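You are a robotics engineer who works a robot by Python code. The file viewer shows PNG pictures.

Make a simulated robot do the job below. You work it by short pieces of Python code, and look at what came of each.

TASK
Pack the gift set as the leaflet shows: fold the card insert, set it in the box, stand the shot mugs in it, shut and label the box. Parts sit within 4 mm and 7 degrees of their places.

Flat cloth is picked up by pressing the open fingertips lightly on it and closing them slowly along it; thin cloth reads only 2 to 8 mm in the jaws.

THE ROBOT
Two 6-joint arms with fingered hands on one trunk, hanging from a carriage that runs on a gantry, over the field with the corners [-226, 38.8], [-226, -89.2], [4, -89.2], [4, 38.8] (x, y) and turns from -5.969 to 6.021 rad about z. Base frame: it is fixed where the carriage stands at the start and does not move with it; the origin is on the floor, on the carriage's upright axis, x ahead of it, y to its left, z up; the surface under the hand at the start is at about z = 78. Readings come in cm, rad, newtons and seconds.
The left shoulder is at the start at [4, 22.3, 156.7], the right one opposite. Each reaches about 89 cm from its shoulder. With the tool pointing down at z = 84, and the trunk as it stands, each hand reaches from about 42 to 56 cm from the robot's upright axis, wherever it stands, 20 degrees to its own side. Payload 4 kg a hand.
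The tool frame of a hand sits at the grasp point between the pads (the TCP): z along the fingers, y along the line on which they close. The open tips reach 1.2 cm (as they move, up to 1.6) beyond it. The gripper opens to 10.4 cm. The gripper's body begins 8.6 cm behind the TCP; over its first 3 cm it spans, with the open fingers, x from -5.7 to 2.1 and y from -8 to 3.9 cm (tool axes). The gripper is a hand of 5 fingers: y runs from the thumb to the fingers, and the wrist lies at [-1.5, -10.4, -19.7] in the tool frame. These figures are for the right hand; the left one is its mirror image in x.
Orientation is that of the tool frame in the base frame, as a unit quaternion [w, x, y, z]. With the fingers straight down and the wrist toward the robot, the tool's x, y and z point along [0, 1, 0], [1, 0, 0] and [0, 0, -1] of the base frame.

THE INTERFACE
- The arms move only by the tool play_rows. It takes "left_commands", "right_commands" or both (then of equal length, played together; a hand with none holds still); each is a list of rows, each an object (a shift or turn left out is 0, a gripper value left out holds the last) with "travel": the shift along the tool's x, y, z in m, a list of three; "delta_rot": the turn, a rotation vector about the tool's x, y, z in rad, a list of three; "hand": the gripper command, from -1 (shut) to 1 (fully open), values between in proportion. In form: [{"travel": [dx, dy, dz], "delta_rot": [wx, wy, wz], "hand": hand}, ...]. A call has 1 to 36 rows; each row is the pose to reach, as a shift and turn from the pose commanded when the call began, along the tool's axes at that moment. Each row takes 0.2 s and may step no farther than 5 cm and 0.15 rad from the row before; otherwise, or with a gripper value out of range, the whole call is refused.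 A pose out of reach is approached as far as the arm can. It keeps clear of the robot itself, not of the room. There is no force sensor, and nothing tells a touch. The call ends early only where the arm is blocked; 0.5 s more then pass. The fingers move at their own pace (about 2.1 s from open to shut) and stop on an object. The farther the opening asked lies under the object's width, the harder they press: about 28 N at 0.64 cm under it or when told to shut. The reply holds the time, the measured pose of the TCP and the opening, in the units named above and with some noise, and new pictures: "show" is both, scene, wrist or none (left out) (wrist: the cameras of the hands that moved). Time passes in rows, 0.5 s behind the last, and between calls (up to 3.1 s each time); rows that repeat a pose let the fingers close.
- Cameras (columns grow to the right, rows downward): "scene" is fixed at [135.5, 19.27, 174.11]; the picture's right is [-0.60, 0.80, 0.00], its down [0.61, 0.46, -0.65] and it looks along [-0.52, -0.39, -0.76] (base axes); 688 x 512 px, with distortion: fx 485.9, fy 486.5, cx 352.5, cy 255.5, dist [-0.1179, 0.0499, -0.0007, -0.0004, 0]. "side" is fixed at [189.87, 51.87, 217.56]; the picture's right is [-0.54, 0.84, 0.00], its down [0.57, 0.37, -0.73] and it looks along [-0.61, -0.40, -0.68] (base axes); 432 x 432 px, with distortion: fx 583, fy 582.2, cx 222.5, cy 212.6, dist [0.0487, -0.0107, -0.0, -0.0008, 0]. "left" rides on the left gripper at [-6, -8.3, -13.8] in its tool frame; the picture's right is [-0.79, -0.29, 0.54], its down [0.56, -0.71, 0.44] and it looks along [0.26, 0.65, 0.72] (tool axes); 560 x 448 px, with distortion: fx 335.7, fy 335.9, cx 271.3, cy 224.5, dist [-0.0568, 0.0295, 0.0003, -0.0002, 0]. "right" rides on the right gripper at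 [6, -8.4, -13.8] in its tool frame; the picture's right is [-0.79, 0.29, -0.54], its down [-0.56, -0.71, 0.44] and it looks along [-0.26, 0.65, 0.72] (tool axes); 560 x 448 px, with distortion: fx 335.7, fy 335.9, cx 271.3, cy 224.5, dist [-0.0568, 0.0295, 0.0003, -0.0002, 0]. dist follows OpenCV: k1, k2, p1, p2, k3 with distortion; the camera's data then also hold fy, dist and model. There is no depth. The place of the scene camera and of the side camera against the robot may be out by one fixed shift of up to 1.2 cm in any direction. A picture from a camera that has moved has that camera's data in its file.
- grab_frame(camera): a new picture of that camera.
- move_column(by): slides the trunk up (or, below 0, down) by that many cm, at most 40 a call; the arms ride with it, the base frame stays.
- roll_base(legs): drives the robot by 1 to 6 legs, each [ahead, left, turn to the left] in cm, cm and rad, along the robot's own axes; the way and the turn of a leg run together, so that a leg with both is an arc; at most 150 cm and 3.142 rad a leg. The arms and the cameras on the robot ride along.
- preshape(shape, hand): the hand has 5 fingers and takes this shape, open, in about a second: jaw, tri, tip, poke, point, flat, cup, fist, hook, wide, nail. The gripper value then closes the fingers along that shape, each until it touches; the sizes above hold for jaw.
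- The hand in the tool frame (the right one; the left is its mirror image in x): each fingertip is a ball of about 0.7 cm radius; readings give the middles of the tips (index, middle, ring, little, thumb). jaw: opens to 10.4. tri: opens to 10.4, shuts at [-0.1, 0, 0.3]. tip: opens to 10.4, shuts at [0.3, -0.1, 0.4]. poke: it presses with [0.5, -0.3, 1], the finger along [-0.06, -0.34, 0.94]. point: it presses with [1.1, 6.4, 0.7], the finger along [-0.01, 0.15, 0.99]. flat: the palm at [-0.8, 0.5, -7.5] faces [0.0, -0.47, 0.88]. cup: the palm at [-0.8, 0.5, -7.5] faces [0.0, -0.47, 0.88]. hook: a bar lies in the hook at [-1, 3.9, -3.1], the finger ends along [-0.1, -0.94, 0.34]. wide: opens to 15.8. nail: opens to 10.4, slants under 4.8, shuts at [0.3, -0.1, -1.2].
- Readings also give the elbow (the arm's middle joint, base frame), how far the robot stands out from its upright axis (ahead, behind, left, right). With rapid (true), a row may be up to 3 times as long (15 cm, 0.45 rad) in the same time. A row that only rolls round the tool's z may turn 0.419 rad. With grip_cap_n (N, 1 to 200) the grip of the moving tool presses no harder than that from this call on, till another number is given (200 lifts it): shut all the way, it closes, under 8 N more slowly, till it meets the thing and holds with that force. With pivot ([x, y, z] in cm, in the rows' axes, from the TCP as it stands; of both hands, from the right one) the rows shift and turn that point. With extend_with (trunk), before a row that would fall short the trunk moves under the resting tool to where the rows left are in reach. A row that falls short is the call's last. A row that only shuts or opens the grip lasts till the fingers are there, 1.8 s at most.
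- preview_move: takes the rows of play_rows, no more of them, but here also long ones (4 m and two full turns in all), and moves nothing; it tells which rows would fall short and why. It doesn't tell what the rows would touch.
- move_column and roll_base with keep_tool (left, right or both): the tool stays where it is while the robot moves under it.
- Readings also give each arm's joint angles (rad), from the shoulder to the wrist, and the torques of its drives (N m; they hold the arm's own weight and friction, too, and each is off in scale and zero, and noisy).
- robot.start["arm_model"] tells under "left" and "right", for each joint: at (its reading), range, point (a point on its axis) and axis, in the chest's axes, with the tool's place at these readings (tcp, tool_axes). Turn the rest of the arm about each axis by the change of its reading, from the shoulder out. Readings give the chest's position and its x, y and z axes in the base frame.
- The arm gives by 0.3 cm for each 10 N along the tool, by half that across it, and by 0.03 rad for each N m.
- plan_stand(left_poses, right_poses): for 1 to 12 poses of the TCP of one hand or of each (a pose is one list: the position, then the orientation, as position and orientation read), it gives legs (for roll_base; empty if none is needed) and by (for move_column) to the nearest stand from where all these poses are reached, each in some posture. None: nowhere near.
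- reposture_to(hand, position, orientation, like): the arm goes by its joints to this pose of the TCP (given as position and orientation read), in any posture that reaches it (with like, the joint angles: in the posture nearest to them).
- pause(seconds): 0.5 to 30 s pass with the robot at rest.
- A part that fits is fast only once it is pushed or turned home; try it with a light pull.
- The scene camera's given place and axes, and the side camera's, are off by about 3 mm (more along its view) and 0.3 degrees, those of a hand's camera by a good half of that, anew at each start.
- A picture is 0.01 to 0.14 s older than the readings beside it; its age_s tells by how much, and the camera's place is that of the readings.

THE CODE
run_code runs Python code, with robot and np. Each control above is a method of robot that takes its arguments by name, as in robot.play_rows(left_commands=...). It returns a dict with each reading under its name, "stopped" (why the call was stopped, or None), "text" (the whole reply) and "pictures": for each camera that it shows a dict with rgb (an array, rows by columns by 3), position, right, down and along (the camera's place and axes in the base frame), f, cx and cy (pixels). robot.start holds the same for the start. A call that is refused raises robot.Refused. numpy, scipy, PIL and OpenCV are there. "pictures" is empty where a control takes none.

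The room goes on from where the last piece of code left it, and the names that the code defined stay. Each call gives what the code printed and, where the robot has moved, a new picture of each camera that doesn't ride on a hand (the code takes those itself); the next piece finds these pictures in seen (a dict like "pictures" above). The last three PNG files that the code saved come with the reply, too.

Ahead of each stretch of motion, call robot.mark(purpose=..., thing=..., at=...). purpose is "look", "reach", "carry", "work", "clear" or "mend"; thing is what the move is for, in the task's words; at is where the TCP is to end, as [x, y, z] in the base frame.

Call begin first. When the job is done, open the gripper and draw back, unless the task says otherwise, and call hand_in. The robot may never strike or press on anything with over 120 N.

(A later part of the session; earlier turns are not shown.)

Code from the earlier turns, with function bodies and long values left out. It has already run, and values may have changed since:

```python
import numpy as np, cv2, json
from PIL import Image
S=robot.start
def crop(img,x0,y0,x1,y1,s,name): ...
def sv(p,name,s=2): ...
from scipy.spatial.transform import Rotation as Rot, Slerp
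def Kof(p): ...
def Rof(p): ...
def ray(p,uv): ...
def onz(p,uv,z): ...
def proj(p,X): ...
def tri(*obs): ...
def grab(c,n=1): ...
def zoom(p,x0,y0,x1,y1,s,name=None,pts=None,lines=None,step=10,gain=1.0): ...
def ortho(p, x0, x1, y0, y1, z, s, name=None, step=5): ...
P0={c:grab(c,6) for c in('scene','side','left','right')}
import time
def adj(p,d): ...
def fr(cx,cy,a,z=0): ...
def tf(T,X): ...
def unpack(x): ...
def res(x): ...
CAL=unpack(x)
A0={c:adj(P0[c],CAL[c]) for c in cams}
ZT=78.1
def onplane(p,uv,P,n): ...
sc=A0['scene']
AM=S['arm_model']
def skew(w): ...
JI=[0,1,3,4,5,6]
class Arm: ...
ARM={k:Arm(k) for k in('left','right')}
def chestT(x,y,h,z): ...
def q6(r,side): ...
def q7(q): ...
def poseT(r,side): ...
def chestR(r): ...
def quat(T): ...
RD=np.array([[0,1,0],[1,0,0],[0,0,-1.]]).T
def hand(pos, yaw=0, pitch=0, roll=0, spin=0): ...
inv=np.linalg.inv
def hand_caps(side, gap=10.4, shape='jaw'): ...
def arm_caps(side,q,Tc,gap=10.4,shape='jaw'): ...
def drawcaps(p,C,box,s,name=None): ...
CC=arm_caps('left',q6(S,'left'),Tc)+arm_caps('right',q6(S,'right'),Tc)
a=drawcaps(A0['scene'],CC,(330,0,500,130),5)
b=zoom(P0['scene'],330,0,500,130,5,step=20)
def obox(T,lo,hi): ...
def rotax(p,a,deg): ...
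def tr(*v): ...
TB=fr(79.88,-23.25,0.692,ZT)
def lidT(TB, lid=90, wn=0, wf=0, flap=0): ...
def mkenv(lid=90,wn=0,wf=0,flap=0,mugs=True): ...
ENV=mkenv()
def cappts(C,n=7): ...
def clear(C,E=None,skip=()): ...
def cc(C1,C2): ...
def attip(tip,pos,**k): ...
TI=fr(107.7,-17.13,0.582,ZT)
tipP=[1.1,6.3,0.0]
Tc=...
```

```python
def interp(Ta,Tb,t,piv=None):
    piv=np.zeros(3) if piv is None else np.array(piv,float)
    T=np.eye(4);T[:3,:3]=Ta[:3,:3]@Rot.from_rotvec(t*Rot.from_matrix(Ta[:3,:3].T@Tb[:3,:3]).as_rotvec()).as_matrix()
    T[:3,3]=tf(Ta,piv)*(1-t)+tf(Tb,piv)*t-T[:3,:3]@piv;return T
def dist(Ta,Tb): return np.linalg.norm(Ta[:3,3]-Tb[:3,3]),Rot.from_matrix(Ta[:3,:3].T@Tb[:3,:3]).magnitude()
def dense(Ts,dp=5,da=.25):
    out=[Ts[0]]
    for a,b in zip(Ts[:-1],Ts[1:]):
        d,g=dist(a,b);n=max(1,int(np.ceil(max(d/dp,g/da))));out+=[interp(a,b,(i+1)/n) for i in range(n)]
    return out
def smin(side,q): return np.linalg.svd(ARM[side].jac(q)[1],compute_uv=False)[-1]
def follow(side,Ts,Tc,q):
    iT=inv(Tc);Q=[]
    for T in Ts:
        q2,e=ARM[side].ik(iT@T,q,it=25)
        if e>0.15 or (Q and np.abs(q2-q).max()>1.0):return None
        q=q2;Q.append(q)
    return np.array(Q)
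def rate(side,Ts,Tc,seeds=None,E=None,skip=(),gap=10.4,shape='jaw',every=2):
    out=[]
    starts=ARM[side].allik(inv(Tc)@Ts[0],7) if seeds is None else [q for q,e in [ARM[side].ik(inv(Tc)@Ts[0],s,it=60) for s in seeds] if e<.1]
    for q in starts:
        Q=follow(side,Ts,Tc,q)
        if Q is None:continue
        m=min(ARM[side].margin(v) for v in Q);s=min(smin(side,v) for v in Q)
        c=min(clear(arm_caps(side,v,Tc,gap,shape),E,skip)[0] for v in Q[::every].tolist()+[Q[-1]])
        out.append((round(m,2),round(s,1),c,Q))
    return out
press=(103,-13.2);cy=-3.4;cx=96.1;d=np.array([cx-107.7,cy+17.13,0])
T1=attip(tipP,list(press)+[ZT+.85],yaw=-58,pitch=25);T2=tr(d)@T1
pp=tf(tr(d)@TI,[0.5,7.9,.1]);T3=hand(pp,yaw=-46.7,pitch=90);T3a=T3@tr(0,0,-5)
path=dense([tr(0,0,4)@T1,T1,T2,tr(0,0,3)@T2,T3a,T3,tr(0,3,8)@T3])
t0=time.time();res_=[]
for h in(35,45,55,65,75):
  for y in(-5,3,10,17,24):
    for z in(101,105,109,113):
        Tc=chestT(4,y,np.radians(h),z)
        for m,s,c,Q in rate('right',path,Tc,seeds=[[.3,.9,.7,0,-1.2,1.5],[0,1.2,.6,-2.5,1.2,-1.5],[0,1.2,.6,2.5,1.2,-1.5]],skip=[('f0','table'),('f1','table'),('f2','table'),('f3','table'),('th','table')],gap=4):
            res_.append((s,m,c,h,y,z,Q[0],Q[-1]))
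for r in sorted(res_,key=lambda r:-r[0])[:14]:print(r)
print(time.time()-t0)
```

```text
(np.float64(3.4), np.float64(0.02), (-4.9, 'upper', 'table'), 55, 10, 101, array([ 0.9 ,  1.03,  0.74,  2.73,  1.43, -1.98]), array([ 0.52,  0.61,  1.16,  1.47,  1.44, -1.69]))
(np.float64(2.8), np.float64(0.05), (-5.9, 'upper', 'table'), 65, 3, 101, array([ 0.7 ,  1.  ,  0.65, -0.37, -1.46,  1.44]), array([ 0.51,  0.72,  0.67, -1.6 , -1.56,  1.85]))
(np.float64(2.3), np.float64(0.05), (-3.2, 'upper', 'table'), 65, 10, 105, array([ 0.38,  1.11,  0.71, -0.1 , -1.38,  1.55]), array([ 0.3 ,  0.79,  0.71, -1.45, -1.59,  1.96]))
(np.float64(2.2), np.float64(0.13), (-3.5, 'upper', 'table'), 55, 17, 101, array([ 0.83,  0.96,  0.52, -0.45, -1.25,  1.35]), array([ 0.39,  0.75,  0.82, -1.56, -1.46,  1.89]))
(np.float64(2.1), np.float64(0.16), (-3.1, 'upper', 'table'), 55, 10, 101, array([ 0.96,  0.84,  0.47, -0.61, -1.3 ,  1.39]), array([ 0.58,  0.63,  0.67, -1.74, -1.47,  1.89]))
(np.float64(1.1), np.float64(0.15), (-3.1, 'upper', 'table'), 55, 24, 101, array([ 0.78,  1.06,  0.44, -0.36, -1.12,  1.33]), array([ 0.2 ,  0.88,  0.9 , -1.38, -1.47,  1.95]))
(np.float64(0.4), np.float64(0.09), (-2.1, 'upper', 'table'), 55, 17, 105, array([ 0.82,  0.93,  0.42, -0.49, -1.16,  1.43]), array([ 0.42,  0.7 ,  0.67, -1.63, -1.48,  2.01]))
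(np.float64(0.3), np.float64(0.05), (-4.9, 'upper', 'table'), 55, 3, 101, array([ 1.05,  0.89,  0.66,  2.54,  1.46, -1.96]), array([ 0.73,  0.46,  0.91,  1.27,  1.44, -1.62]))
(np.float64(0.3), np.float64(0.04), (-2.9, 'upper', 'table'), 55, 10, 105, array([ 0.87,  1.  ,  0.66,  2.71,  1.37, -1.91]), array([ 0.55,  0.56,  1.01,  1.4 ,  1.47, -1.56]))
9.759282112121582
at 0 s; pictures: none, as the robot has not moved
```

```python
SK=[('f0','table'),('f1','table'),('f2','table'),('f3','table'),('th','table')]
sA=[[.5,.9,.7,0,-1.2,1.5],[0,.9,.7,-1,-1.6,2.2]]
pathD=dense([tr(0,0,4)@T1,T1,T2,tr(0,0,3)@T2])
def show(res_,n=8):
    for r in sorted(res_,key=lambda r:-min(r[0]/4,r[1]/.25,r[2][0]/2.0))[:n]:print(*[float(v) if np.isscalar(v) else v for v in r])
res_=[]
for h in(45,55,65,75):
  for y in(-3,3,10,17,24):
    for z in(101,105,109,113):
        for m,s,c,Q in rate('right',pathD,chestT(4,y,np.radians(h),z),seeds=sA[:1]+[[0,1.2,.6,2.5,1.2,-1.5]],skip=SK,shape='point'): res_.append((s,m,c,h,y,z,Q[0],Q[-1]))
show(res_)
for ob,pt in((10,90),(10,78),(22,85),(22,75)):
  T3=hand(pp,yaw=-56.7+ob,pitch=pt);pathP=dense([tr(0,0,3)@T3@tr(0,0,-4),T3,tr(0,3,8)@T3]);res_=[]
  for h in(45,55,65,75):
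    for y in(10,17,24,31,38):
      for z in(97,101,105,109):
        for m,s,c,Q in rate('right',pathP,chestT(4,y,np.radians(h),z),seeds=sA[1:]+[[0,1.0,.9,2.2,1.7,-1.2]],skip=SK,gap=4): res_.append((s,m,c,h,y,z,Q[0],Q[1]))
  print(ob,pt);show(res_,6)
```

```text
1.3 0.12 (1.6, 'palm', 'wingF2') 65.0 10.0 109.0 [ 0.44  1.04  0.58 -0.19 -1.28  1.59] [ 0.14  0.94  1.31 -0.12 -1.89  1.76]
1.1 0.15 (1.6, 'palm', 'wingF2') 55.0 24.0 101.0 [ 0.78  1.06  0.44 -0.36 -1.12  1.33] [ 0.02  1.2   1.5   0.15 -1.86  1.74]
1.5 0.06 (1.6, 'palm', 'wingF2') 75.0 3.0 109.0 [-0.08  1.24  0.78  0.29 -1.41  1.81] [-0.15  1.18  1.39  0.3  -1.95  2.07]
0.9 0.07 (1.1, 'fore', 'blue') 75.0 -3.0 109.0 [ 0.4   1.07  0.57 -0.14 -1.41  1.67] [ 0.28  0.9   1.14 -0.19 -1.94  1.78]
2.3 0.05 (1.1, 'elbow', 'blue') 65.0 10.0 105.0 [ 0.38  1.11  0.71 -0.1  -1.38  1.55] [ 0.14  1.02  1.38 -0.05 -1.96  1.73]
2.3 0.04 (1.4, 'upper', 'green') 55.0 10.0 105.0 [ 0.87  1.    0.66  2.71  1.37 -1.91] [ 0.55  0.88  1.35  2.75  1.94 -1.85]
0.4 0.09 (0.2, 'upper', 'table') 55.0 17.0 105.0 [ 0.82  0.93  0.42 -0.49 -1.16  1.43] [ 0.36  0.82  1.29 -0.34 -1.82  1.51]
2.2 0.1 (0.2, 'upper', 'green') 65.0 3.0 105.0 [ 0.68  0.96  0.57 -0.39 -1.39  1.51] [ 0.47  0.77  1.17 -0.43 -1.91  1.56]
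10 90
4.2 0.54 (3.0, 'upper', 'table') 45.0 38.0 97.0 [ 0.13  0.91  0.92 -1.39 -1.37  2.09] [ 0.21  0.89  0.76 -1.47 -1.32  2.2 ]
3.7 0.26 (5.4, 'palm', 'table') 55.0 38.0 101.0 [-0.34  1.21  1.28  2.27  1.75 -1.18] [-0.22  1.13  1.14  2.16  1.64 -1.14]
3.6 0.56 (3.2, 'upper', 'table') 45.0 38.0 101.0 [ 0.12  0.9   1.24  1.8   1.44 -1.36] [ 0.2   0.86  1.09  1.72  1.38 -1.27]
3.6 0.36 (3.2, 'upper', 'table') 55.0 31.0 105.0 [-0.05  0.95  1.22  1.91  1.65 -1.32] [ 0.04  0.91  1.06  1.85  1.57 -1.23]
3.3 0.36 (2.4, 'upper', 'table') 45.0 31.0 101.0 [ 0.31  0.73  0.79 -1.61 -1.39  2.1 ] [ 0.38  0.73  0.63 -1.67 -1.37  2.22]
3.3 0.44 (3.8, 'elbow', 'table') 55.0 38.0 101.0 [-0.26  1.04  0.9  -1.04 -1.57  2.26] [-0.14  0.99  0.72 -1.15 -1.48  2.35]
10 78
5.1 0.67 (2.7, 'upper', 'table') 45.0 38.0 101.0 [ 0.08  0.9   1.03 -1.17 -1.33  1.97] [ 0.15  0.88  0.89 -1.24 -1.27  2.07]
4.8 0.56 (4.4, 'upper', 'table') 45.0 38.0 105.0 [ 0.07  0.95  1.33  2.07  1.45 -1.44] [ 0.14  0.91  1.19  2.    1.37 -1.36]
4.8 0.4 (2.9, 'upper', 'table') 55.0 24.0 109.0 [ 0.09  0.84  1.3   1.98  1.61 -1.49] [ 0.14  0.82  1.16  1.94  1.54 -1.4 ]
4.7 0.36 (5.7, 'palm', 'table') 55.0 31.0 109.0 [-0.09  1.    1.3   2.17  1.64 -1.35] [-0.01  0.95  1.15  2.11  1.55 -1.28]
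5.2 0.29 (4.4, 'upper', 'table') 55.0 31.0 105.0 [-0.17  1.13  1.41  2.32  1.72 -1.37] [-0.11  1.07  1.29  2.25  1.63 -1.33]
4.4 0.51 (2.5, 'upper', 'table') 45.0 31.0 105.0 [ 0.26  0.71  0.9  -1.4  -1.33  1.98] [ 0.32  0.7   0.75 -1.46 -1.29  2.09]
22 85
4.6 0.32 (2.4, 'elbow', 'table') 55.0 31.0 105.0 [-0.38  1.17  1.44  2.23  1.68 -1.14] [-0.27  1.08  1.3   2.13  1.57 -1.11]
4.3 0.62 (3.2, 'upper', 'table') 45.0 38.0 105.0 [-0.1   1.    1.35  1.96  1.38 -1.18] [ 0.    0.93  1.19  1.85  1.29 -1.11]
4.3 0.42 (3.6, 'palm', 'table') 55.0 31.0 109.0 [-0.25  1.01  1.32  2.05  1.58 -1.12] [-0.15  0.95  1.15  1.96  1.48 -1.06]
3.6 0.35 (2.1, 'elbow', 'table') 55.0 38.0 105.0 [-0.51  1.08  1.   -0.95 -1.5   2.48] [-0.35  1.01  0.81 -1.1  -1.38  2.54]
3.5 0.32 (2.8, 'wristA', 'table') 65.0 31.0 109.0 [-0.6   1.    0.97 -0.85 -1.63  2.52] [-0.45  0.95  0.77 -0.97 -1.51  2.58]
3.2 0.69 (1.6, 'upper', 'table') 45.0 31.0 109.0 [ 0.09  0.75  1.25  1.7   1.31 -1.23] [ 0.19  0.72  1.07  1.61  1.26 -1.12]
22 75
5.8 0.52 (4.0, 'elbow', 'table') 45.0 38.0 105.0 [-0.21  1.17  1.49  2.32  1.43 -1.24] [-0.12  1.08  1.35  2.21  1.31 -1.22]
5.5 0.67 (2.6, 'upper', 'green') 45.0 31.0 109.0 [ 0.01  0.88  1.44  2.04  1.34 -1.39] [ 0.08  0.83  1.29  1.96  1.26 -1.32]
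5.0 0.66 (4.2, 'palm', 'table') 45.0 38.0 109.0 [-0.13  1.03  1.39  2.17  1.35 -1.22] [-0.03  0.96  1.23  2.06  1.24 -1.17]
4.8 0.37 (4.2, 'palm', 'table') 55.0 31.0 109.0 [-0.4   1.2   1.47  2.42  1.63 -1.12] [-0.29  1.11  1.33  2.31  1.51 -1.12]
4.3 0.36 (2.5, 'upper', 'table') 45.0 38.0 101.0 [-0.31  1.35  1.56  2.5   1.52 -1.21] [-0.2   1.22  1.44  2.37  1.39 -1.23]
4.2 0.46 (2.0, 'elbow', 'table') 45.0 38.0 109.0 [-0.08  0.89  0.98 -1.23 -1.19  2.27] [ 0.03  0.85  0.79 -1.36 -1.12  2.38]
at 0 s; pictures: none, as the robot has not moved
```

```python
from scipy.optimize import differential_evolution, minimize
def dragpath(v):
    px,py,yaw,pit,rol,yaw2=v[:6]
    cy=-17.13+(0.2-py); cx=79.88+(25.0-(cy+23.25)*.638)/.77; d=np.array([cx-107.7,cy+17.13,0])
    P1=np.array([px,py,ZT+.85])
    T1=attip(tipP,P1,yaw=yaw,pitch=pit,roll=rol);Tm=attip(tipP,P1+d*.5,yaw=yaw+(yaw2-yaw)*.3,pitch=pit,roll=rol);T2=attip(tipP,P1+d,yaw=yaw2,pitch=pit,roll=rol)
    return [tr(0,0,3)@T1,T1,Tm,T2],d
EN2={k:ENV[k] for k in('table','wingF0','wingF1','wingF2','flap','lid','blue','green','back')}
def sc1(v,verbose=False):
    Ts,d=dragpath(v);Tc=chestT(4,v[6],np.radians(v[7]),v[8])
    q,e=ARM['right'].ik(inv(Tc)@Ts[0],[.5,1.0,.7,-.2,-1.2,1.5],it=25)
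    if e>.1:return 1+e
    Q=follow('right',Ts,Tc,q)
    if Q is None:return 1
    m=min(ARM['right'].margin(q) for q in Q);s=min(smin('right',q) for q in Q)
    c=min(clear(arm_caps('right',q,Tc,4,'point'),EN2,SK)[0] for q in Q)
    if verbose:print(m,s,c,Q,d)
    return -min(s/4,m/.25,c[0]/2.2)
for py in(-11.5,-13):
    t0=time.time()
    f=differential_evolution(sc1,[(99,106),(py,py+.01),(-70,-35),(10,30),(-20,20),(-58,-15),(5,30),(45,70),(102,112)],popsize=6,maxiter=45,seed=1,polish=False,tol=1e-3)
    print(f.x,f.fun,time.time()-t0);sc1(f.x,True)
```

```text
[103.93 -11.49 -47.06  24.7   -5.49 -54.61  10.62  58.2  107.25] -0.7728347403157193 36.2161545753479
0.32496674186006946 3.091338961262877 (1.8, 'upper', 'table') [[ 0.58  0.93  0.65 -0.33 -1.21  1.34]
 [ 0.61  0.89  0.55 -0.39 -1.13  1.39]
 [ 0.43  0.84  0.92 -0.33 -1.46  1.44]
 [ 0.49  0.71  1.02 -0.47 -1.68  1.47]] [-10.11  11.69   0.  ]
[102.   -12.99 -52.43  29.93  -7.28 -53.95  16.82  61.58 108.09] -0.6983827977703567 43.51547384262085
0.20088864184289945 2.793531191081427 (1.7, 'fore', 'blue') [[ 0.13  1.11  0.77 -0.07 -1.25  1.55]
 [ 0.23  1.04  0.63 -0.18 -1.17  1.57]
 [-0.09  1.09  1.14 -0.   -1.55  1.72]
 [-0.06  0.99  1.37 -0.1  -1.81  1.72]] [-11.35  13.19   0.  ]
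at 0 s; pictures: none, as the robot has not moved
```

```python
print(onz(A0['scene'],[(687,511),(687,300),(687,150),(687,90)],0));print(onz(A0['scene'],[(687,511),(687,300),(687,150)],55))
print(onz(A0['left'],[(178,130),(237,80),(40,160)],0))
v=[103.8,-12.2,-49,25,-6,-52,13,59,107.5];print(sc1(v,True))
Ts,d=dragpath(v)
for ob,pt in((10,85),(15,80),(22,80)):
  pp=tf(tr(d)@TI,[1.6,8.4,.1])
  T3=hand(pp,yaw=-56.7+ob,pitch=pt);pathP=dense([tr(0,0,3)@T3@tr(0,0,-4),T3,tr(0,3,8)@T3]);res_=[]
  for h in(45,52,59):
    for y in(20,26,32,38):
      for z in(103,107.5):
        for m,s,c,Q in rate('right',pathP,chestT(4,y,np.radians(h),z),seeds=sA[1:],skip=SK,gap=4): res_.append((s,m,c,h,y,z,Q[0],Q[1]))
  print(ob,pt,pp);show(res_,4)
```

```text
[[  40.03   89.25    0.  ]
 [ -52.99   68.04    0.  ]
 [-173.88   43.32    0.  ]
 [-250.91   28.4     0.  ]]
[[ 70.24  66.97  55.  ]
 [  6.72  52.49  55.  ]
 [-75.83  35.61  55.  ]]
[[295.49  76.3    0.  ]
 [293.32  16.36  -0.  ]
 [509.03 316.02  -0.  ]]
0.2909458395883313 2.5689186645106576 (1.7, 'upper', 'table') [[ 0.53  0.98  0.62 -0.28 -1.19  1.36]
 [ 0.58  0.94  0.5  -0.36 -1.11  1.41]
 [ 0.29  0.92  0.99 -0.22 -1.48  1.48]
 [ 0.29  0.82  1.19 -0.31 -1.72  1.5 ]] [-10.7  12.4   0. ]
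-0.6422296661276644
10 85 [93.72  3.17 78.2 ]
3.6 0.43 (2.5, 'elbow', 'table') 59.0 32.0 103.0 [-0.23  1.01  0.92 -0.97 -1.58  2.19] [-0.12  0.97  0.75 -1.07 -1.48  2.27]
3.2 0.38 (2.8, 'upper', 'table') 52.0 32.0 103.0 [ 0.09  0.87  0.83 -1.29 -1.43  2.12] [ 0.18  0.85  0.66 -1.37 -1.37  2.23]
2.7 0.37 (5.1, 'elbow', 'table') 59.0 38.0 103.0 [-0.41  1.09  0.89 -0.82 -1.56  2.33] [-0.25  1.02  0.69 -0.97 -1.44  2.39]
2.3 0.27 (5.2, 'elbow', 'table') 52.0 38.0 103.0 [-0.04  0.96  0.81 -1.18 -1.41  2.23] [ 0.08  0.92  0.61 -1.29 -1.34  2.34]
15 80 [93.72  3.17 78.2 ]
4.1 0.57 (2.5, 'elbow', 'table') 52.0 38.0 103.0 [-0.26  1.06  1.01 -0.95 -1.41  2.23] [-0.13  1.    0.83 -1.08 -1.31  2.3 ]
3.8 0.46 (3.4, 'upper', 'table') 45.0 38.0 103.0 [ 0.09  0.89  0.91 -1.28 -1.24  2.15] [ 0.18  0.86  0.73 -1.39 -1.18  2.26]
3.6 0.46 (2.7, 'elbow', 'table') 59.0 32.0 107.5 [-0.3   0.99  0.95 -0.94 -1.5   2.28] [-0.17  0.94  0.75 -1.05 -1.4   2.35]
3.1 0.36 (2.5, 'elbow', 'table') 52.0 32.0 107.5 [ 0.01  0.86  0.86 -1.24 -1.37  2.2 ] [ 0.11  0.83  0.67 -1.34 -1.3   2.31]
22 80 [93.72  3.17 78.2 ]
4.1 0.44 (1.8, 'elbow', 'table') 59.0 32.0 107.5 [-0.47  1.05  1.03 -0.89 -1.49  2.4 ] [-0.33  0.98  0.84 -1.02 -1.38  2.46]
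3.5 0.48 (1.6, 'elbow', 'table') 52.0 38.0 103.0 [-0.47  1.15  1.09 -0.87 -1.41  2.38] [-0.29  1.06  0.9  -1.04 -1.28  2.43]
3.0 0.31 (2.6, 'elbow', 'table') 52.0 38.0 107.5 [-0.28  1.    0.9  -1.1  -1.32  2.43] [-0.12  0.94  0.69 -1.25 -1.22  2.53]
3.0 0.28 (3.0, 'wristA', 'table') 59.0 38.0 107.5 [-0.64  1.11  0.97 -0.77 -1.47  2.56] [-0.43  1.02  0.75 -0.96 -1.33  2.6 ]
at 0 s; pictures: none, as the robot has not moved
```

```python
HW=5.9
def foldR(a,RC): return rotax([0,HW,0],[1,0,0],a)@RC
def foldL(a,LC): return rotax([0,-HW,0],[1,0,0],-a)@LC
def hc(side,T,gap=0.2,shape='jaw'):
    m=1 if side=='right' else -1
    return [(tf(T,a),tf(T,b),r,n) for a,b,r,n in hand_caps(side,gap,shape)+[(np.array([-1.5*m,-10.4,-19.7]),np.array([-1.5*m,-10.4,-19.8]),4.8,'wrist')]]
for ob in(5,15):
  RC=hand([1.6,8.4,0],yaw=-90+ob,pitch=90)
  for ul,ob2 in((7,15),(7,25),(8.5,25),(8.5,35),(-5,-15),(-5,-30)):
    LC=hand([ul,-8.2,0],yaw=90+ob2,pitch=90)
    print(ob,ul,ob2,[cc(hc('right',foldR(a,RC)),hc('left',foldL(b,LC))) for a,b in((90,125),(125,90),(120,120),(90,140))])
```

```text
5 7 15 [(0.3, 'f0', 'f3'), (-0.2, 'palm', 'f3'), (-0.4, 'f0', 'f3'), (0.3, 'f0', 'f3')]
5 7 25 [(1.3, 'f0', 'f3'), (0.8, 'f0', 'f3'), (0.2, 'f0', 'f3'), (1.4, 'f0', 'f3')]
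5 8.5 25 [(2.7, 'f0', 'f3'), (2.1, 'f0', 'f3'), (1.6, 'f0', 'f3'), (2.8, 'f0', 'f3')]
5 8.5 35 [(3.8, 'f0', 'f3'), (2.6, 'f0', 'f3'), (2.0, 'f0', 'f3'), (3.9, 'f0', 'f3')]
5 -5 -15 [(0.6, 'f3', 'palm'), (-0.4, 'f3', 'f0'), (-0.1, 'f3', 'f0'), (0.8, 'f3', 'palm')]
5 -5 -30 [(2.7, 'f3', 'f0'), (0.8, 'f3', 'f0'), (1.0, 'f3', 'f0'), (3.0, 'f3', 'f0')]
15 7 15 [(1.0, 'f0', 'f3'), (1.4, 'f0', 'f3'), (0.4, 'f0', 'f3'), (0.7, 'f0', 'f3')]
15 7 25 [(2.1, 'f0', 'f3'), (2.1, 'f0', 'f3'), (1.1, 'f0', 'f3'), (1.7, 'f0', 'f3')]
15 8.5 25 [(3.5, 'f0', 'f3'), (3.4, 'f0', 'f3'), (2.4, 'f0', 'f3'), (3.1, 'f0', 'f3')]
15 8.5 35 [(4.5, 'f0', 'f3'), (3.8, 'f0', 'f3'), (2.8, 'f0', 'f3'), (4.2, 'f0', 'f3')]
15 -5 -15 [(-0.7, 'f3', 'palm'), (-1.6, 'palm', 'f0'), (-1.2, 'palm', 'palm'), (-0.6, 'f3', 'palm')]
15 -5 -30 [(1.7, 'f3', 'f0'), (-0.5, 'palm', 'f0'), (0.0, 'f3', 'f0'), (2.2, 'f3', 'palm')]
at 0 s; pictures: none, as the robot has not moved
```

```python
RC=hand([1.6,8.4,0],yaw=-75,pitch=90);LC=hand([8,-8.2,0],yaw=115,pitch=90)
I4=np.eye(4)
angs=[0,35,70,100,130]
def cardT(v): return tr(*v[:3])@rotax([0,0,0],[0,0,1],180+v[3])@rotax([0,0,0],[0,1,0],v[4])@rotax([0,0,0],[1,0,0],v[5])
def sc2(v,sl,verbose=False):
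    Tk=cardT(v);o=[];Qs=[]
    for side,Ts,seed in(('right',[Tk@foldR(a,RC) for a in angs],[0,.4,1.5,-1.8,-1.4,1.7]),('left',[Tk@LC@tr(0,0,-4)]+[Tk@foldL(a,LC) for a in angs],sl)):
        q,e=ARM[side].ik(Ts[0],seed,it=30)
        if e>.1:return 2+e*.01
        Q=follow(side,Ts,I4,q)
        if Q is None:return 1
        o+=[min(ARM[side].margin(q) for q in Q)/.3,min(smin(side,q) for q in Q)/6];Qs.append(Q)
    c=min(cc(arm_caps('right',Qs[0][i],I4,.2)[:5],arm_caps('left',Qs[1][j],I4,.2))[0] for i,j in((4,1),(3,5),(4,5)))
    c2=min(cc(arm_caps('right',Qs[0][i],I4,.2),arm_caps('left',Qs[1][j],I4,.2)[:5])[0] for i,j in((4,1),(3,5),(4,5)))
    if verbose:print(np.array(o),c,c2,*Qs,sep='\n')
    return -min(min(o),c/2.5,c2/2.5)
for sl in([0,.4,1.5,1.8,-1.4,-1.7],[0,.4,1.5,-1.3,1.4,1.4]):
    t0=time.time()
    f=differential_evolution(sc2,[(35,65),(-20,20),(-45,-10),(-45,20),(-20,20),(-25,25)],args=(sl,),popsize=6,maxiter=35,seed=1,polish=False,tol=1e-3)
    print(f.x,f.fun,time.time()-t0);sc2(f.x,sl,True)
```

```text
[ 50.54  11.82 -38.14 -39.95 -15.31  23.95] 1.0 15.648685932159424
[ 50.54  11.82 -38.14 -39.95 -15.31  23.95] 1.0 15.77155876159668
at 0 s; pictures: none, as the robot has not moved
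```

```python
for v in([50,0,-30,-15,0,0],[50,0,-15,-15,0,0],[55,0,-25,-30,0,0]):
    Tk=cardT(v);print(v)
    for side,Ts in(('right',[Tk@foldR(a,RC) for a in angs]),('left',[Tk@foldL(a,LC) for a in angs])):
        for a,T in zip(angs,Ts):print(side,a,ARM[side].allik(T,14))
```

```text
[50, 0, -30, -15, 0, 0]
right 0 [array([ 0.34,  0.03,  0.87, -0.93,  1.8 ,  1.29]), array([ 0.31,  0.19,  1.22,  2.39, -1.64, -1.56])]
right 35 [array([ 0.29,  0.16,  1.34, -1.37,  1.55,  1.78]), array([ 0.26,  0.24,  1.77,  1.83, -1.45, -0.97])]
right 70 [array([ 0.43, -0.05,  1.94,  1.11, -1.96, -0.56])]
right 100 []
right 130 []
left 0 [array([ 0.16,  0.07,  1.12, -0.84,  1.64,  1.25]), array([ 0.14,  0.27,  1.43,  2.49, -1.46, -1.66])]
left 35 [array([ 0.17,  0.23,  1.49, -1.27,  1.5 ,  1.41]), array([ 0.13,  0.36,  1.9 ,  1.95, -1.35, -1.39])]
left 70 [array([ 0.24,  0.06,  2.22,  1.21, -1.84, -1.16]), array([ 0.28,  0.22,  1.82, -1.85,  1.66,  1.65])]
left 100 []
left 130 []
[50, 0, -15, -15, 0, 0]
right 0 [array([ 0.31,  0.03,  1.4 , -0.9 ,  1.49,  1.69]), array([ 0.29,  0.27,  1.71,  2.44, -1.29, -1.24])]
right 35 [array([ 0.46,  0.2 ,  1.61, -1.35,  1.49,  2.21]), array([ 0.42,  0.31,  2.03,  1.84, -1.36, -0.56])]
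right 70 []
right 100 []
right 130 []
left 0 [array([ 0.16,  0.1 ,  1.6 , -0.85,  1.32,  1.62]), array([ 0.14,  0.4 ,  1.89,  2.54, -1.08, -1.38])]
left 35 [array([ 0.34,  0.3 ,  1.76, -1.25,  1.4 ,  1.84]), array([ 0.31,  0.5 ,  2.15,  1.98, -1.19, -0.98])]
left 70 [array([ 0.58,  0.14,  2.32,  1.43, -1.93, -0.71]), array([ 0.62,  0.22,  1.91, -1.75,  1.83,  2.05])]
left 100 []
left 130 []
[55, 0, -25, -30, 0, 0]
right 0 [array([ 0.23, -0.01,  1.19, -0.9 ,  1.45,  1.29]), array([ 0.21,  0.19,  1.52,  2.39, -1.27, -1.59])]
right 35 [array([ 0.22,  0.19,  1.99,  1.59, -1.21, -0.76]), array([ 0.26,  0.15,  1.56, -1.45,  1.25,  1.96])]
right 70 [array([ 0.5 , -0.14,  2.01,  0.89, -1.9 , -0.38])]
right 100 []
right 130 []
left 0 [array([ 0.61,  0.08,  0.59, -0.92,  1.91,  1.36]), array([ 0.57,  0.22,  0.97,  2.41, -1.76, -1.46])]
left 35 [array([ 0.61,  0.18,  0.98, -1.33,  1.85,  1.38]), array([ 0.58,  0.27,  1.42,  1.98, -1.74, -1.37])]
left 70 [array([ 0.65,  0.17,  1.38, -1.81,  1.92,  1.45]), array([ 0.61,  0.11,  1.81,  1.43, -1.99, -1.27])]
left 100 []
left 130 []
at 0 s; pictures: none, as the robot has not moved
```

```python
RC=hand([1.6,8.4,0],yaw=-72,pitch=90)
LC=hand([9.9,-2.4,0],yaw=180,pitch=90,spin=180)
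def deckT(Tk,a): return Tk@rotax([0,HW,0],[1,0,0],-a)
for v in([55,0,-35,-60,0,0],[55,5,-25,-50,0,0],[50,0,-40,-75,0,0]):
    Tk=cardT(v);print(v,'R',ARM['right'].allik(Tk@RC,16))
    for a in(0,60,125,180):print('  L',a,ARM['left'].allik(deckT(Tk,a)@LC,16))
    Tf=deckT(Tk,180);print('  take',ARM['right'].allik(Tf@rotax([0,0,0],[1,0,0],180)@hand([0,0,0]),16))
```

```text
[55, 0, -35, -60, 0, 0] R [array([-0.03, -0.18,  1.19, -0.82,  1.27,  0.73]), array([-0.06,  0.02,  1.51,  2.43, -1.1 , -2.16])]
  L 0 [array([ 0.11, -0.03,  2.  ,  0.74, -1.54,  2.29]), array([ 0.13,  0.24,  1.67, -2.11,  1.29, -1.05])]
  L 60 [array([-0.16,  0.12,  2.06, -2.42,  0.75, -1.73])]
  L 125 [array([-0.4 , -0.34,  1.79, -1.12,  0.78,  1.91]), array([-0.44, -0.19,  2.19,  1.78, -0.61, -0.73])]
  L 180 [array([-0.2 , -0.17,  1.34, -0.93,  1.43,  0.89]), array([-0.22,  0.04,  1.67,  2.36, -1.24, -2.  ])]
  take []
[55, 5, -25, -50, 0, 0] R [array([ 0.01, -0.24,  1.44, -1.04,  1.19,  1.09]), array([-0.02, -0.07,  1.81,  2.13, -1.01, -1.72])]
  L 0 [array([ 0.12,  0.07,  2.31,  0.72, -1.67,  2.65]), array([ 0.14,  0.46,  1.99, -2.08,  1.31, -0.59])]
  L 60 [array([-0.05,  0.31,  2.42, -2.74,  1.06, -1.12])]
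  L 125 []
  L 180 [array([-0.34, -0.24,  1.78, -0.99,  1.17,  1.03]), array([-0.36,  0.06,  2.11,  2.33, -0.89, -1.91])]
  take []
[50, 0, -40, -75, 0, 0] R [array([-0.21, -0.32,  1.17, -0.73,  1.3 ,  0.37]), array([-0.23, -0.1 ,  1.45,  2.55, -1.14, -2.56])]
  L 0 [array([ 0.13,  0.09,  1.81,  0.97, -1.58,  2.04]), array([ 0.16,  0.25,  1.43, -1.98,  1.41, -1.41])]
  L 60 [array([-0.21, -0.04,  2.2 ,  0.82, -1.03,  1.18]), array([-0.19,  0.22,  1.84, -1.89,  0.76, -2.26])]
  L 125 [array([-0.37, -0.07,  1.64, -0.95,  0.99,  1.97]), array([-0.39,  0.19,  1.98,  2.26, -0.75, -0.9 ])]
  L 180 [array([-0.1 , -0.02,  1.07, -0.91,  1.73,  0.94]), array([-0.13,  0.17,  1.41,  2.42, -1.57, -1.94])]
  take []
at 0 s; pictures: none, as the robot has not moved
```

```python
def evalpath(side,Ts,seed,Tc=I4):
    q,e=ARM[side].ik(inv(Tc)@Ts[0],seed,it=30);Q=[q];pen=e if e>.1 else 0;iT=inv(Tc)
    for T in Ts[1:]:
        q2,e=ARM[side].ik(iT@T,q,it=15)
        pen+=(e if e>.15 else 0)+10*max(0,np.abs(q2-q).max()-1.0);q=q2;Q.append(q)
    m=min(ARM[side].margin(q) for q in Q);s=min(smin(side,q) for q in Q)
    return min(m/.3,s/6)-pen*.05,np.array(Q),m,s
def mkLC(ob): return hand([9.9,-2.4,0],yaw=180+ob,pitch=90,spin=180)
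def s1(v,sl,verbose=False):
    Tk=cardT(v);LC=mkLC(v[6]);sh=v[7]
    aa=np.linspace(0,130,6)
    a=evalpath('right',[Tk@foldR(x*sh,RC) for x in aa[[0,2,5]]],[-.1,-.1,1.2,-.8,1.3,.6])
    b=evalpath('left',[Tk@LC@tr(0,0,-4)]+[deckT(Tk,x*(1-sh))@LC for x in aa],sl)
    if verbose:print(a,b,sep='\n')
    return -min(a[0],b[0])
for sl in([.1,.1,1.8,.9,-1.55,2.1],[.15,.25,1.5,-2,1.4,-1.3]):
    t0=time.time()
    f=differential_evolution(s1,[(40,65),(-20,15),(-50,-25),(-95,-45),(-20,20),(-30,30),(-20,20),(0,.5)],args=(sl,),popsize=5,maxiter=40,seed=1,polish=False,tol=1e-3)
    print(f.x,f.fun,time.time()-t0);s1(f.x,sl,True)
```

```text
[ 57.73 -10.48 -33.04 -88.03  18.54 -17.88  -4.61   0.03] -0.9747991694308026 40.70422959327698
(np.float64(0.9784381706657926), array([[ 0.04, -0.1 ,  1.05, -0.62,  1.4 ,  0.07],
       [ 0.02, -0.1 ,  1.09, -0.62,  1.36,  0.08],
       [-0.01, -0.11,  1.14, -0.63,  1.3 ,  0.1 ]]), np.float64(0.2935314511997378), np.float64(7.39573622565864))
(np.float64(0.9747991694308026), array([[ 0.54,  0.01,  1.14,  1.25, -1.45,  1.39],
       [ 0.53, -0.07,  1.19,  1.17, -1.44,  1.44],
       [ 0.33, -0.08,  1.53,  1.16, -1.24,  1.2 ],
       [ 0.15, -0.1 ,  1.71,  1.26, -1.02,  0.8 ],
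       [ 0.03, -0.08,  1.75,  1.62, -0.86,  0.18],
       [-0.  , -0.04,  1.59,  2.14, -0.94, -0.63],
       [ 0.08, -0.04,  1.27,  2.43, -1.3 , -1.28]]), np.float64(0.3029423937169149), np.float64(5.848795016584815))
[ 42.    -3.78 -49.99 -56.11  -0.56  29.34 -19.54   0.37] -1.1414079866236826 48.53561854362488
(np.float64(1.143634436605508), array([[-0.39, -0.03,  1.45, -1.04,  1.05,  1.01],
       [-0.42,  0.04,  1.7 , -1.5 ,  0.83,  1.58],
       [-0.24,  0.08,  1.94, -2.32,  1.13,  2.53]]), np.float64(0.3761963859256877), np.float64(6.8618066196330485))
(np.float64(1.1414079866236826), array([[-0.05,  0.21,  1.15, -1.75,  1.49, -1.51],
       [-0.02,  0.14,  1.17, -1.83,  1.47, -1.46],
       [-0.09,  0.16,  1.4 , -1.94,  1.37, -1.49],
       [-0.16,  0.17,  1.62, -2.07,  1.27, -1.54],
       [-0.25,  0.16,  1.82, -2.23,  1.16, -1.61],
       [-0.35,  0.1 ,  1.99, -2.39,  1.04, -1.73],
       [-0.48,  0.  ,  2.1 , -2.52,  0.87, -1.96]]), np.float64(0.3446907939352224), np.float64(6.848447919742095))
at 0 s; pictures: none, as the robot has not moved
```

```python
FL=rotax([0,0,0],[1,0,0],180)
def s2(v,sl,sr,verbose=False):
    Tu=cardT(v)   # frame with the deck's outer face up
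    Tk=Tu@FL
    b=evalpath('left',[Tk@mkLC(0)],sl)
    a=evalpath('right',[Tu@hand([0,0,5]),Tu@hand([0,0,0])],sr)
    if verbose:print(a,b,cc(arm_caps('right',a[1][-1],I4,8.5,'tip'),arm_caps('left',b[1][-1],I4,.2)),sep='\n')
    return -min(a[0],b[0])
for sl in([-.1,.17,1.4,2.4,-1.5,-1.9],[-.1,0,1.1,-.9,1.6,.9]):
  for sr in([.2,.2,1.2,1.2,-1.3,-1.2],[.2,.2,1.2,-1.9,1.3,1.9]):
    f=differential_evolution(s2,[(35,65),(-20,15),(-55,-25),(-110,-50),(-25,25),(-40,40)],args=(sl,sr),popsize=5,maxiter=35,seed=1,polish=False,tol=1e-3)
    print('>>',f.x,f.fun);s2(f.x,sl,sr,True)
```

```text
>> [ 43.21  -6.73 -45.46 -66.01 -24.99 -37.28] -1.522246515702743
(np.float64(1.5232096694380497), array([[-0.03,  0.18,  1.97,  1.39, -1.52, -1.78],
       [ 0.03,  0.06,  1.81,  1.28, -1.53, -1.9 ]]), np.float64(0.45949234034458697), np.float64(9.139258016628299))
(np.float64(1.522246515702743), array([[-0.08,  0.06,  1.74,  1.72, -1.51, -2.07]]), np.float64(0.45667395471082284), np.float64(9.284915719971083))
(3.1, 'f0', 'f1')
>> [ 36.43  -4.69 -40.87 -77.35 -23.75 -22.74] -1.667832257737348
(np.float64(1.6905580525427233), array([[-0.1 ,  0.21,  1.93, -1.84,  1.5 ,  1.48],
       [-0.09,  0.11,  1.79, -1.93,  1.49,  1.35]]), np.float64(0.507167415762817), np.float64(10.183671284396562))
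(np.float64(1.667832257737348), array([[-0.18,  0.2 ,  1.91,  1.94, -1.5 , -1.8 ]]), np.float64(0.5107663704502989), np.float64(10.006993546424088))
(3.1, 'f0', 'f1')
>> [ 47.42  -5.87 -39.93 -65.86 -24.5  -39.13] -1.438846060455736
(np.float64(1.438846060455736), array([[ 0.09,  0.15,  2.  ,  1.36, -1.55, -1.67],
       [ 0.14,  0.03,  1.84,  1.25, -1.57, -1.79]]), np.float64(0.4316538181367208), np.float64(9.103671444140115))
(np.float64(1.4524081396017294), array([[ 0.07,  0.03,  1.36, -1.44,  1.56,  0.81]]), np.float64(0.4357224418805188), np.float64(10.050428592100582))
(3.1, 'f0', 'f1')
>> [ 36.11  -3.88 -37.45 -64.62 -23.99 -37.7 ] -1.680116172519187
(np.float64(1.6812212235295114), array([[-0.14,  0.24,  1.98, -1.71,  1.48,  1.24],
       [-0.11,  0.11,  1.84, -1.82,  1.5 ,  1.13]]), np.float64(0.5043663670588534), np.float64(10.104451396558352))
(np.float64(1.680116172519187), array([[-0.29,  0.1 ,  1.77, -1.35,  1.5 ,  0.87]]), np.float64(0.5040348517557561), np.float64(11.346873186564434))
(3.1, 'f0', 'f1')
at 0 s; pictures: none, as the robot has not moved
```

```python
ST={'r':S}
def rep(r,sides=('left','right')):
    ST['r']=r
    print('t',r['time'],'stopped',r['stopped'],'base',r['robot x, y, heading'],'chest',r['chest position'])
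    for s in sides: print(s,r[s+'_position'],r[s+'_orientation'],'gap',r[s+'_finger_gap'],'q',q6(r,s))
    return r
v=[103.9,-12.0,-48,25,-6,-52,13,59,107.8];Ts,d=dragpath(v)
robot.mark(purpose='reach',thing='card insert',at=[float(x) for x in Ts[1][:3,3]])
r=rep(robot.roll_base(legs=[[3.9,13.35,0],[0,0,float(np.radians(59))]]))
r=rep(robot.move_column(by=-20))
print(r['text'])
sv(grab('left'),'a.png',1.3);sv(grab('right'),'b.png',1.3)
```

```text
t 3.9 stopped None base [3.86, 13.68, 0.999] chest [3.9, 13.48, 156.58]
left [38.18, 65.41, 101.75] [0.0, 0.281, 0.96, 0.0] gap 10.37 q [ 0.54 -0.28  0.87  2.75  0.8  -2.89]
right [62.67, 35.35, 110.07] [0.002, 0.28, 0.96, 0.0] gap 10.34 q [ 0.05  0.35  1.78  0.31 -1.18  0.08]
t 6.9 stopped None base [3.86, 13.68, 0.999] chest [3.86, 13.33, 136.9]
left [38.07, 65.38, 81.88] [0.0, 0.281, 0.96, 0.0] gap 10.37 q [ 0.54 -0.28  0.86  2.75  0.79 -2.89]
right [62.68, 35.3, 90.07] [0.001, 0.28, 0.96, 0.0] gap 10.34 q [ 0.05  0.35  1.78  0.31 -1.17  0.08]
time: 6.9
left_position: [38.07, 65.38, 81.88]
left_orientation: [0.0, 0.281, 0.96, 0.0]
left_finger_gap: 10.37
left_shape: jaw
left_fingertips: [[-1.1, 5.75, 0.32], [1.02, 5.9, 0.39], [3.15, 5.87, -0.06], [5.44, 5.48, -1.78], [-0.05, -5.82, 0.19]]
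left_joint angles: [0.539, -0.278, 0.0, 0.859, 2.747, 0.789, -2.887]
left_joint torques: [15.78, -6.38, 1.6, 8.09, 0.8, -1.34, 0.19]
left_elbow: [5.49, 40.27, 110.14]
right_position: [62.68, 35.3, 90.07]
right_orientation: [0.001, 0.28, 0.96, 0.0]
right_finger_gap: 10.34
right_shape: jaw
right_fingertips: [[1.09, 5.83, 0.31], [-1.0, 5.85, 0.42], [-3.08, 5.86, -0.01], [-5.51, 5.53, -1.77], [0.05, -5.92, 0.15]]
right_joint angles: [0.051, 0.351, 0.0, 1.778, 0.314, -1.173, 0.077]
right_joint torques: [10.67, 5.26, -0.28, 8.48, -0.96, 0.76, 0.1]
right_elbow: [37.1, 2.3, 105.22]
trunk travel left (down, up): [-54.0, 26.0]
robot x, y, heading: [3.86, 13.68, 0.999]
stands out: [69.9, 9.4, 29.2, 43.9]
chest position: [3.86, 13.33, 136.9]
chest axes: [[0.5386, 0.8425, 0.0], [-0.8425, 0.5386, 0.0], [0.0, 0.0, 1.0]]
at 7 s; pictures: scene, side, a.png, b.png
```

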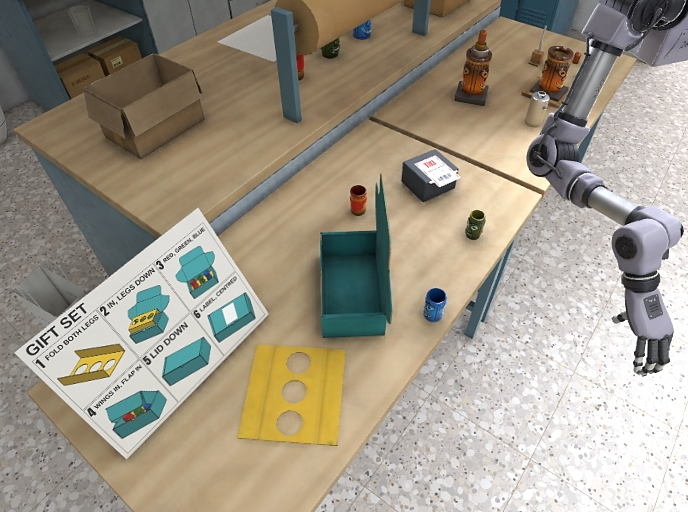

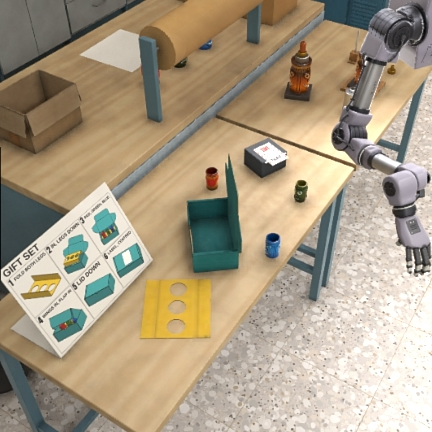

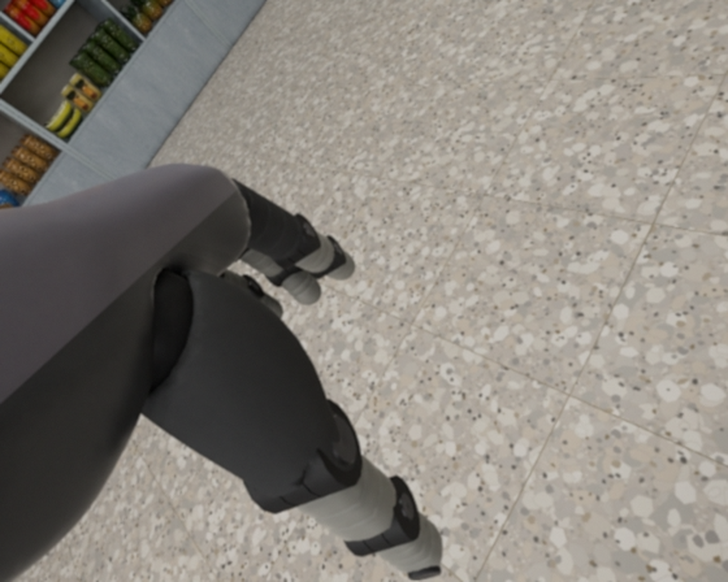

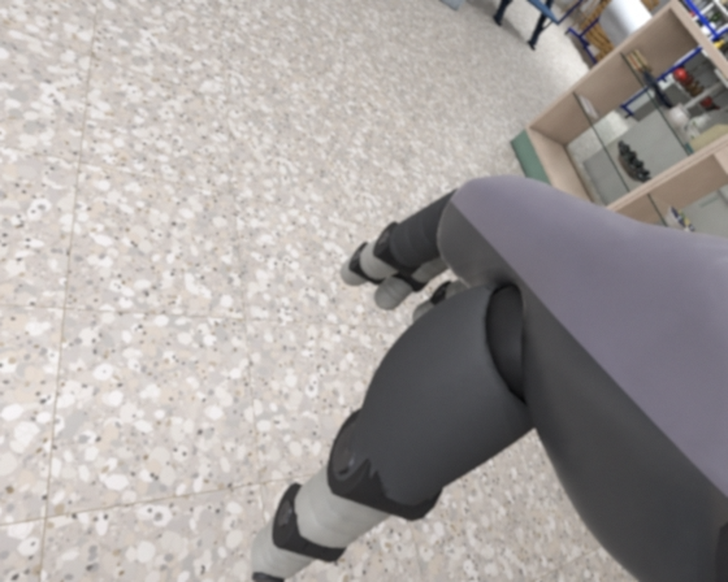

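```python
def look(c,n=3):
    p=grab(c,n)
    if c in('scene','side'): return adj(p,CAL[c])
    return adj(p,HC[c](p))
# hand camera corrections, kept in camera axes
HCc={c:np.r_[Rof(P0[c])@CAL[c][:3],Rof(P0[c])@CAL[c][3:]] for c in('left','right')}
HC={c:(lambda p,c=c:np.r_[Rof(p).T@HCc[c][:3],Rof(p).T@HCc[c][3:]]) for c in('left','right')}
p1=look('scene');p2=look('side')
Tc=chestR(ST['r'])
ln=[tf(Tc,[[-9,-13,z],[9,-13,z],[9,13,z],[-9,13,z],[-9,-13,z]]) for z in(-15,-25)]
zoom(p1,500,0,688,260,4,'a.png',lines=ln,step=20)
drawcaps(p1,arm_caps('right',q6(ST['r'],'right'),Tc),(500,0,688,390),3.3,'b.png')
print(onz(p1,[(535,122),(473,234.5)],ZT),onz(p1,(477.3,214.8),85.4))
T0=poseT(ST['r'],'right');q=q6(ST['r'],'right')
for z in(130,122,115,107.8):
    Tc2=Tc.copy();Tc2[2,3]=z;q,e=ARM['right'].ik(inv(Tc2)@T0,q);print(z,q,e,clear(arm_caps('right',q,Tc2))[:2])
```

```text
[[-16.28 -15.71  78.1 ]
 [ 44.92  -8.33  78.1 ]] [44.92 -8.6  85.4 ]
130 [ 0.09  0.42  1.94  0.36 -1.35  0.15] 0.009151604545666518 [(10.4, 'upper', 'green'), (14.9, 'upper', 'table')]
122 [ 0.19  0.51  2.08  0.45 -1.56  0.24] 0.016307068915113954 [(6.3, 'upper', 'green'), (9.1, 'upper', 'table')]
115 [ 0.32  0.58  2.15  0.55 -1.74  0.31] 0.012454223214772882 [(5.1, 'upper', 'table'), (5.9, 'upper', 'green')]
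107.8 [ 0.5   0.61  2.18  0.65 -1.92  0.35] 1.8294637175284477e-05 [(3.4, 'upper', 'table'), (8.4, 'upper', 'green')]
at 7 s; pictures: a.png, b.png
```

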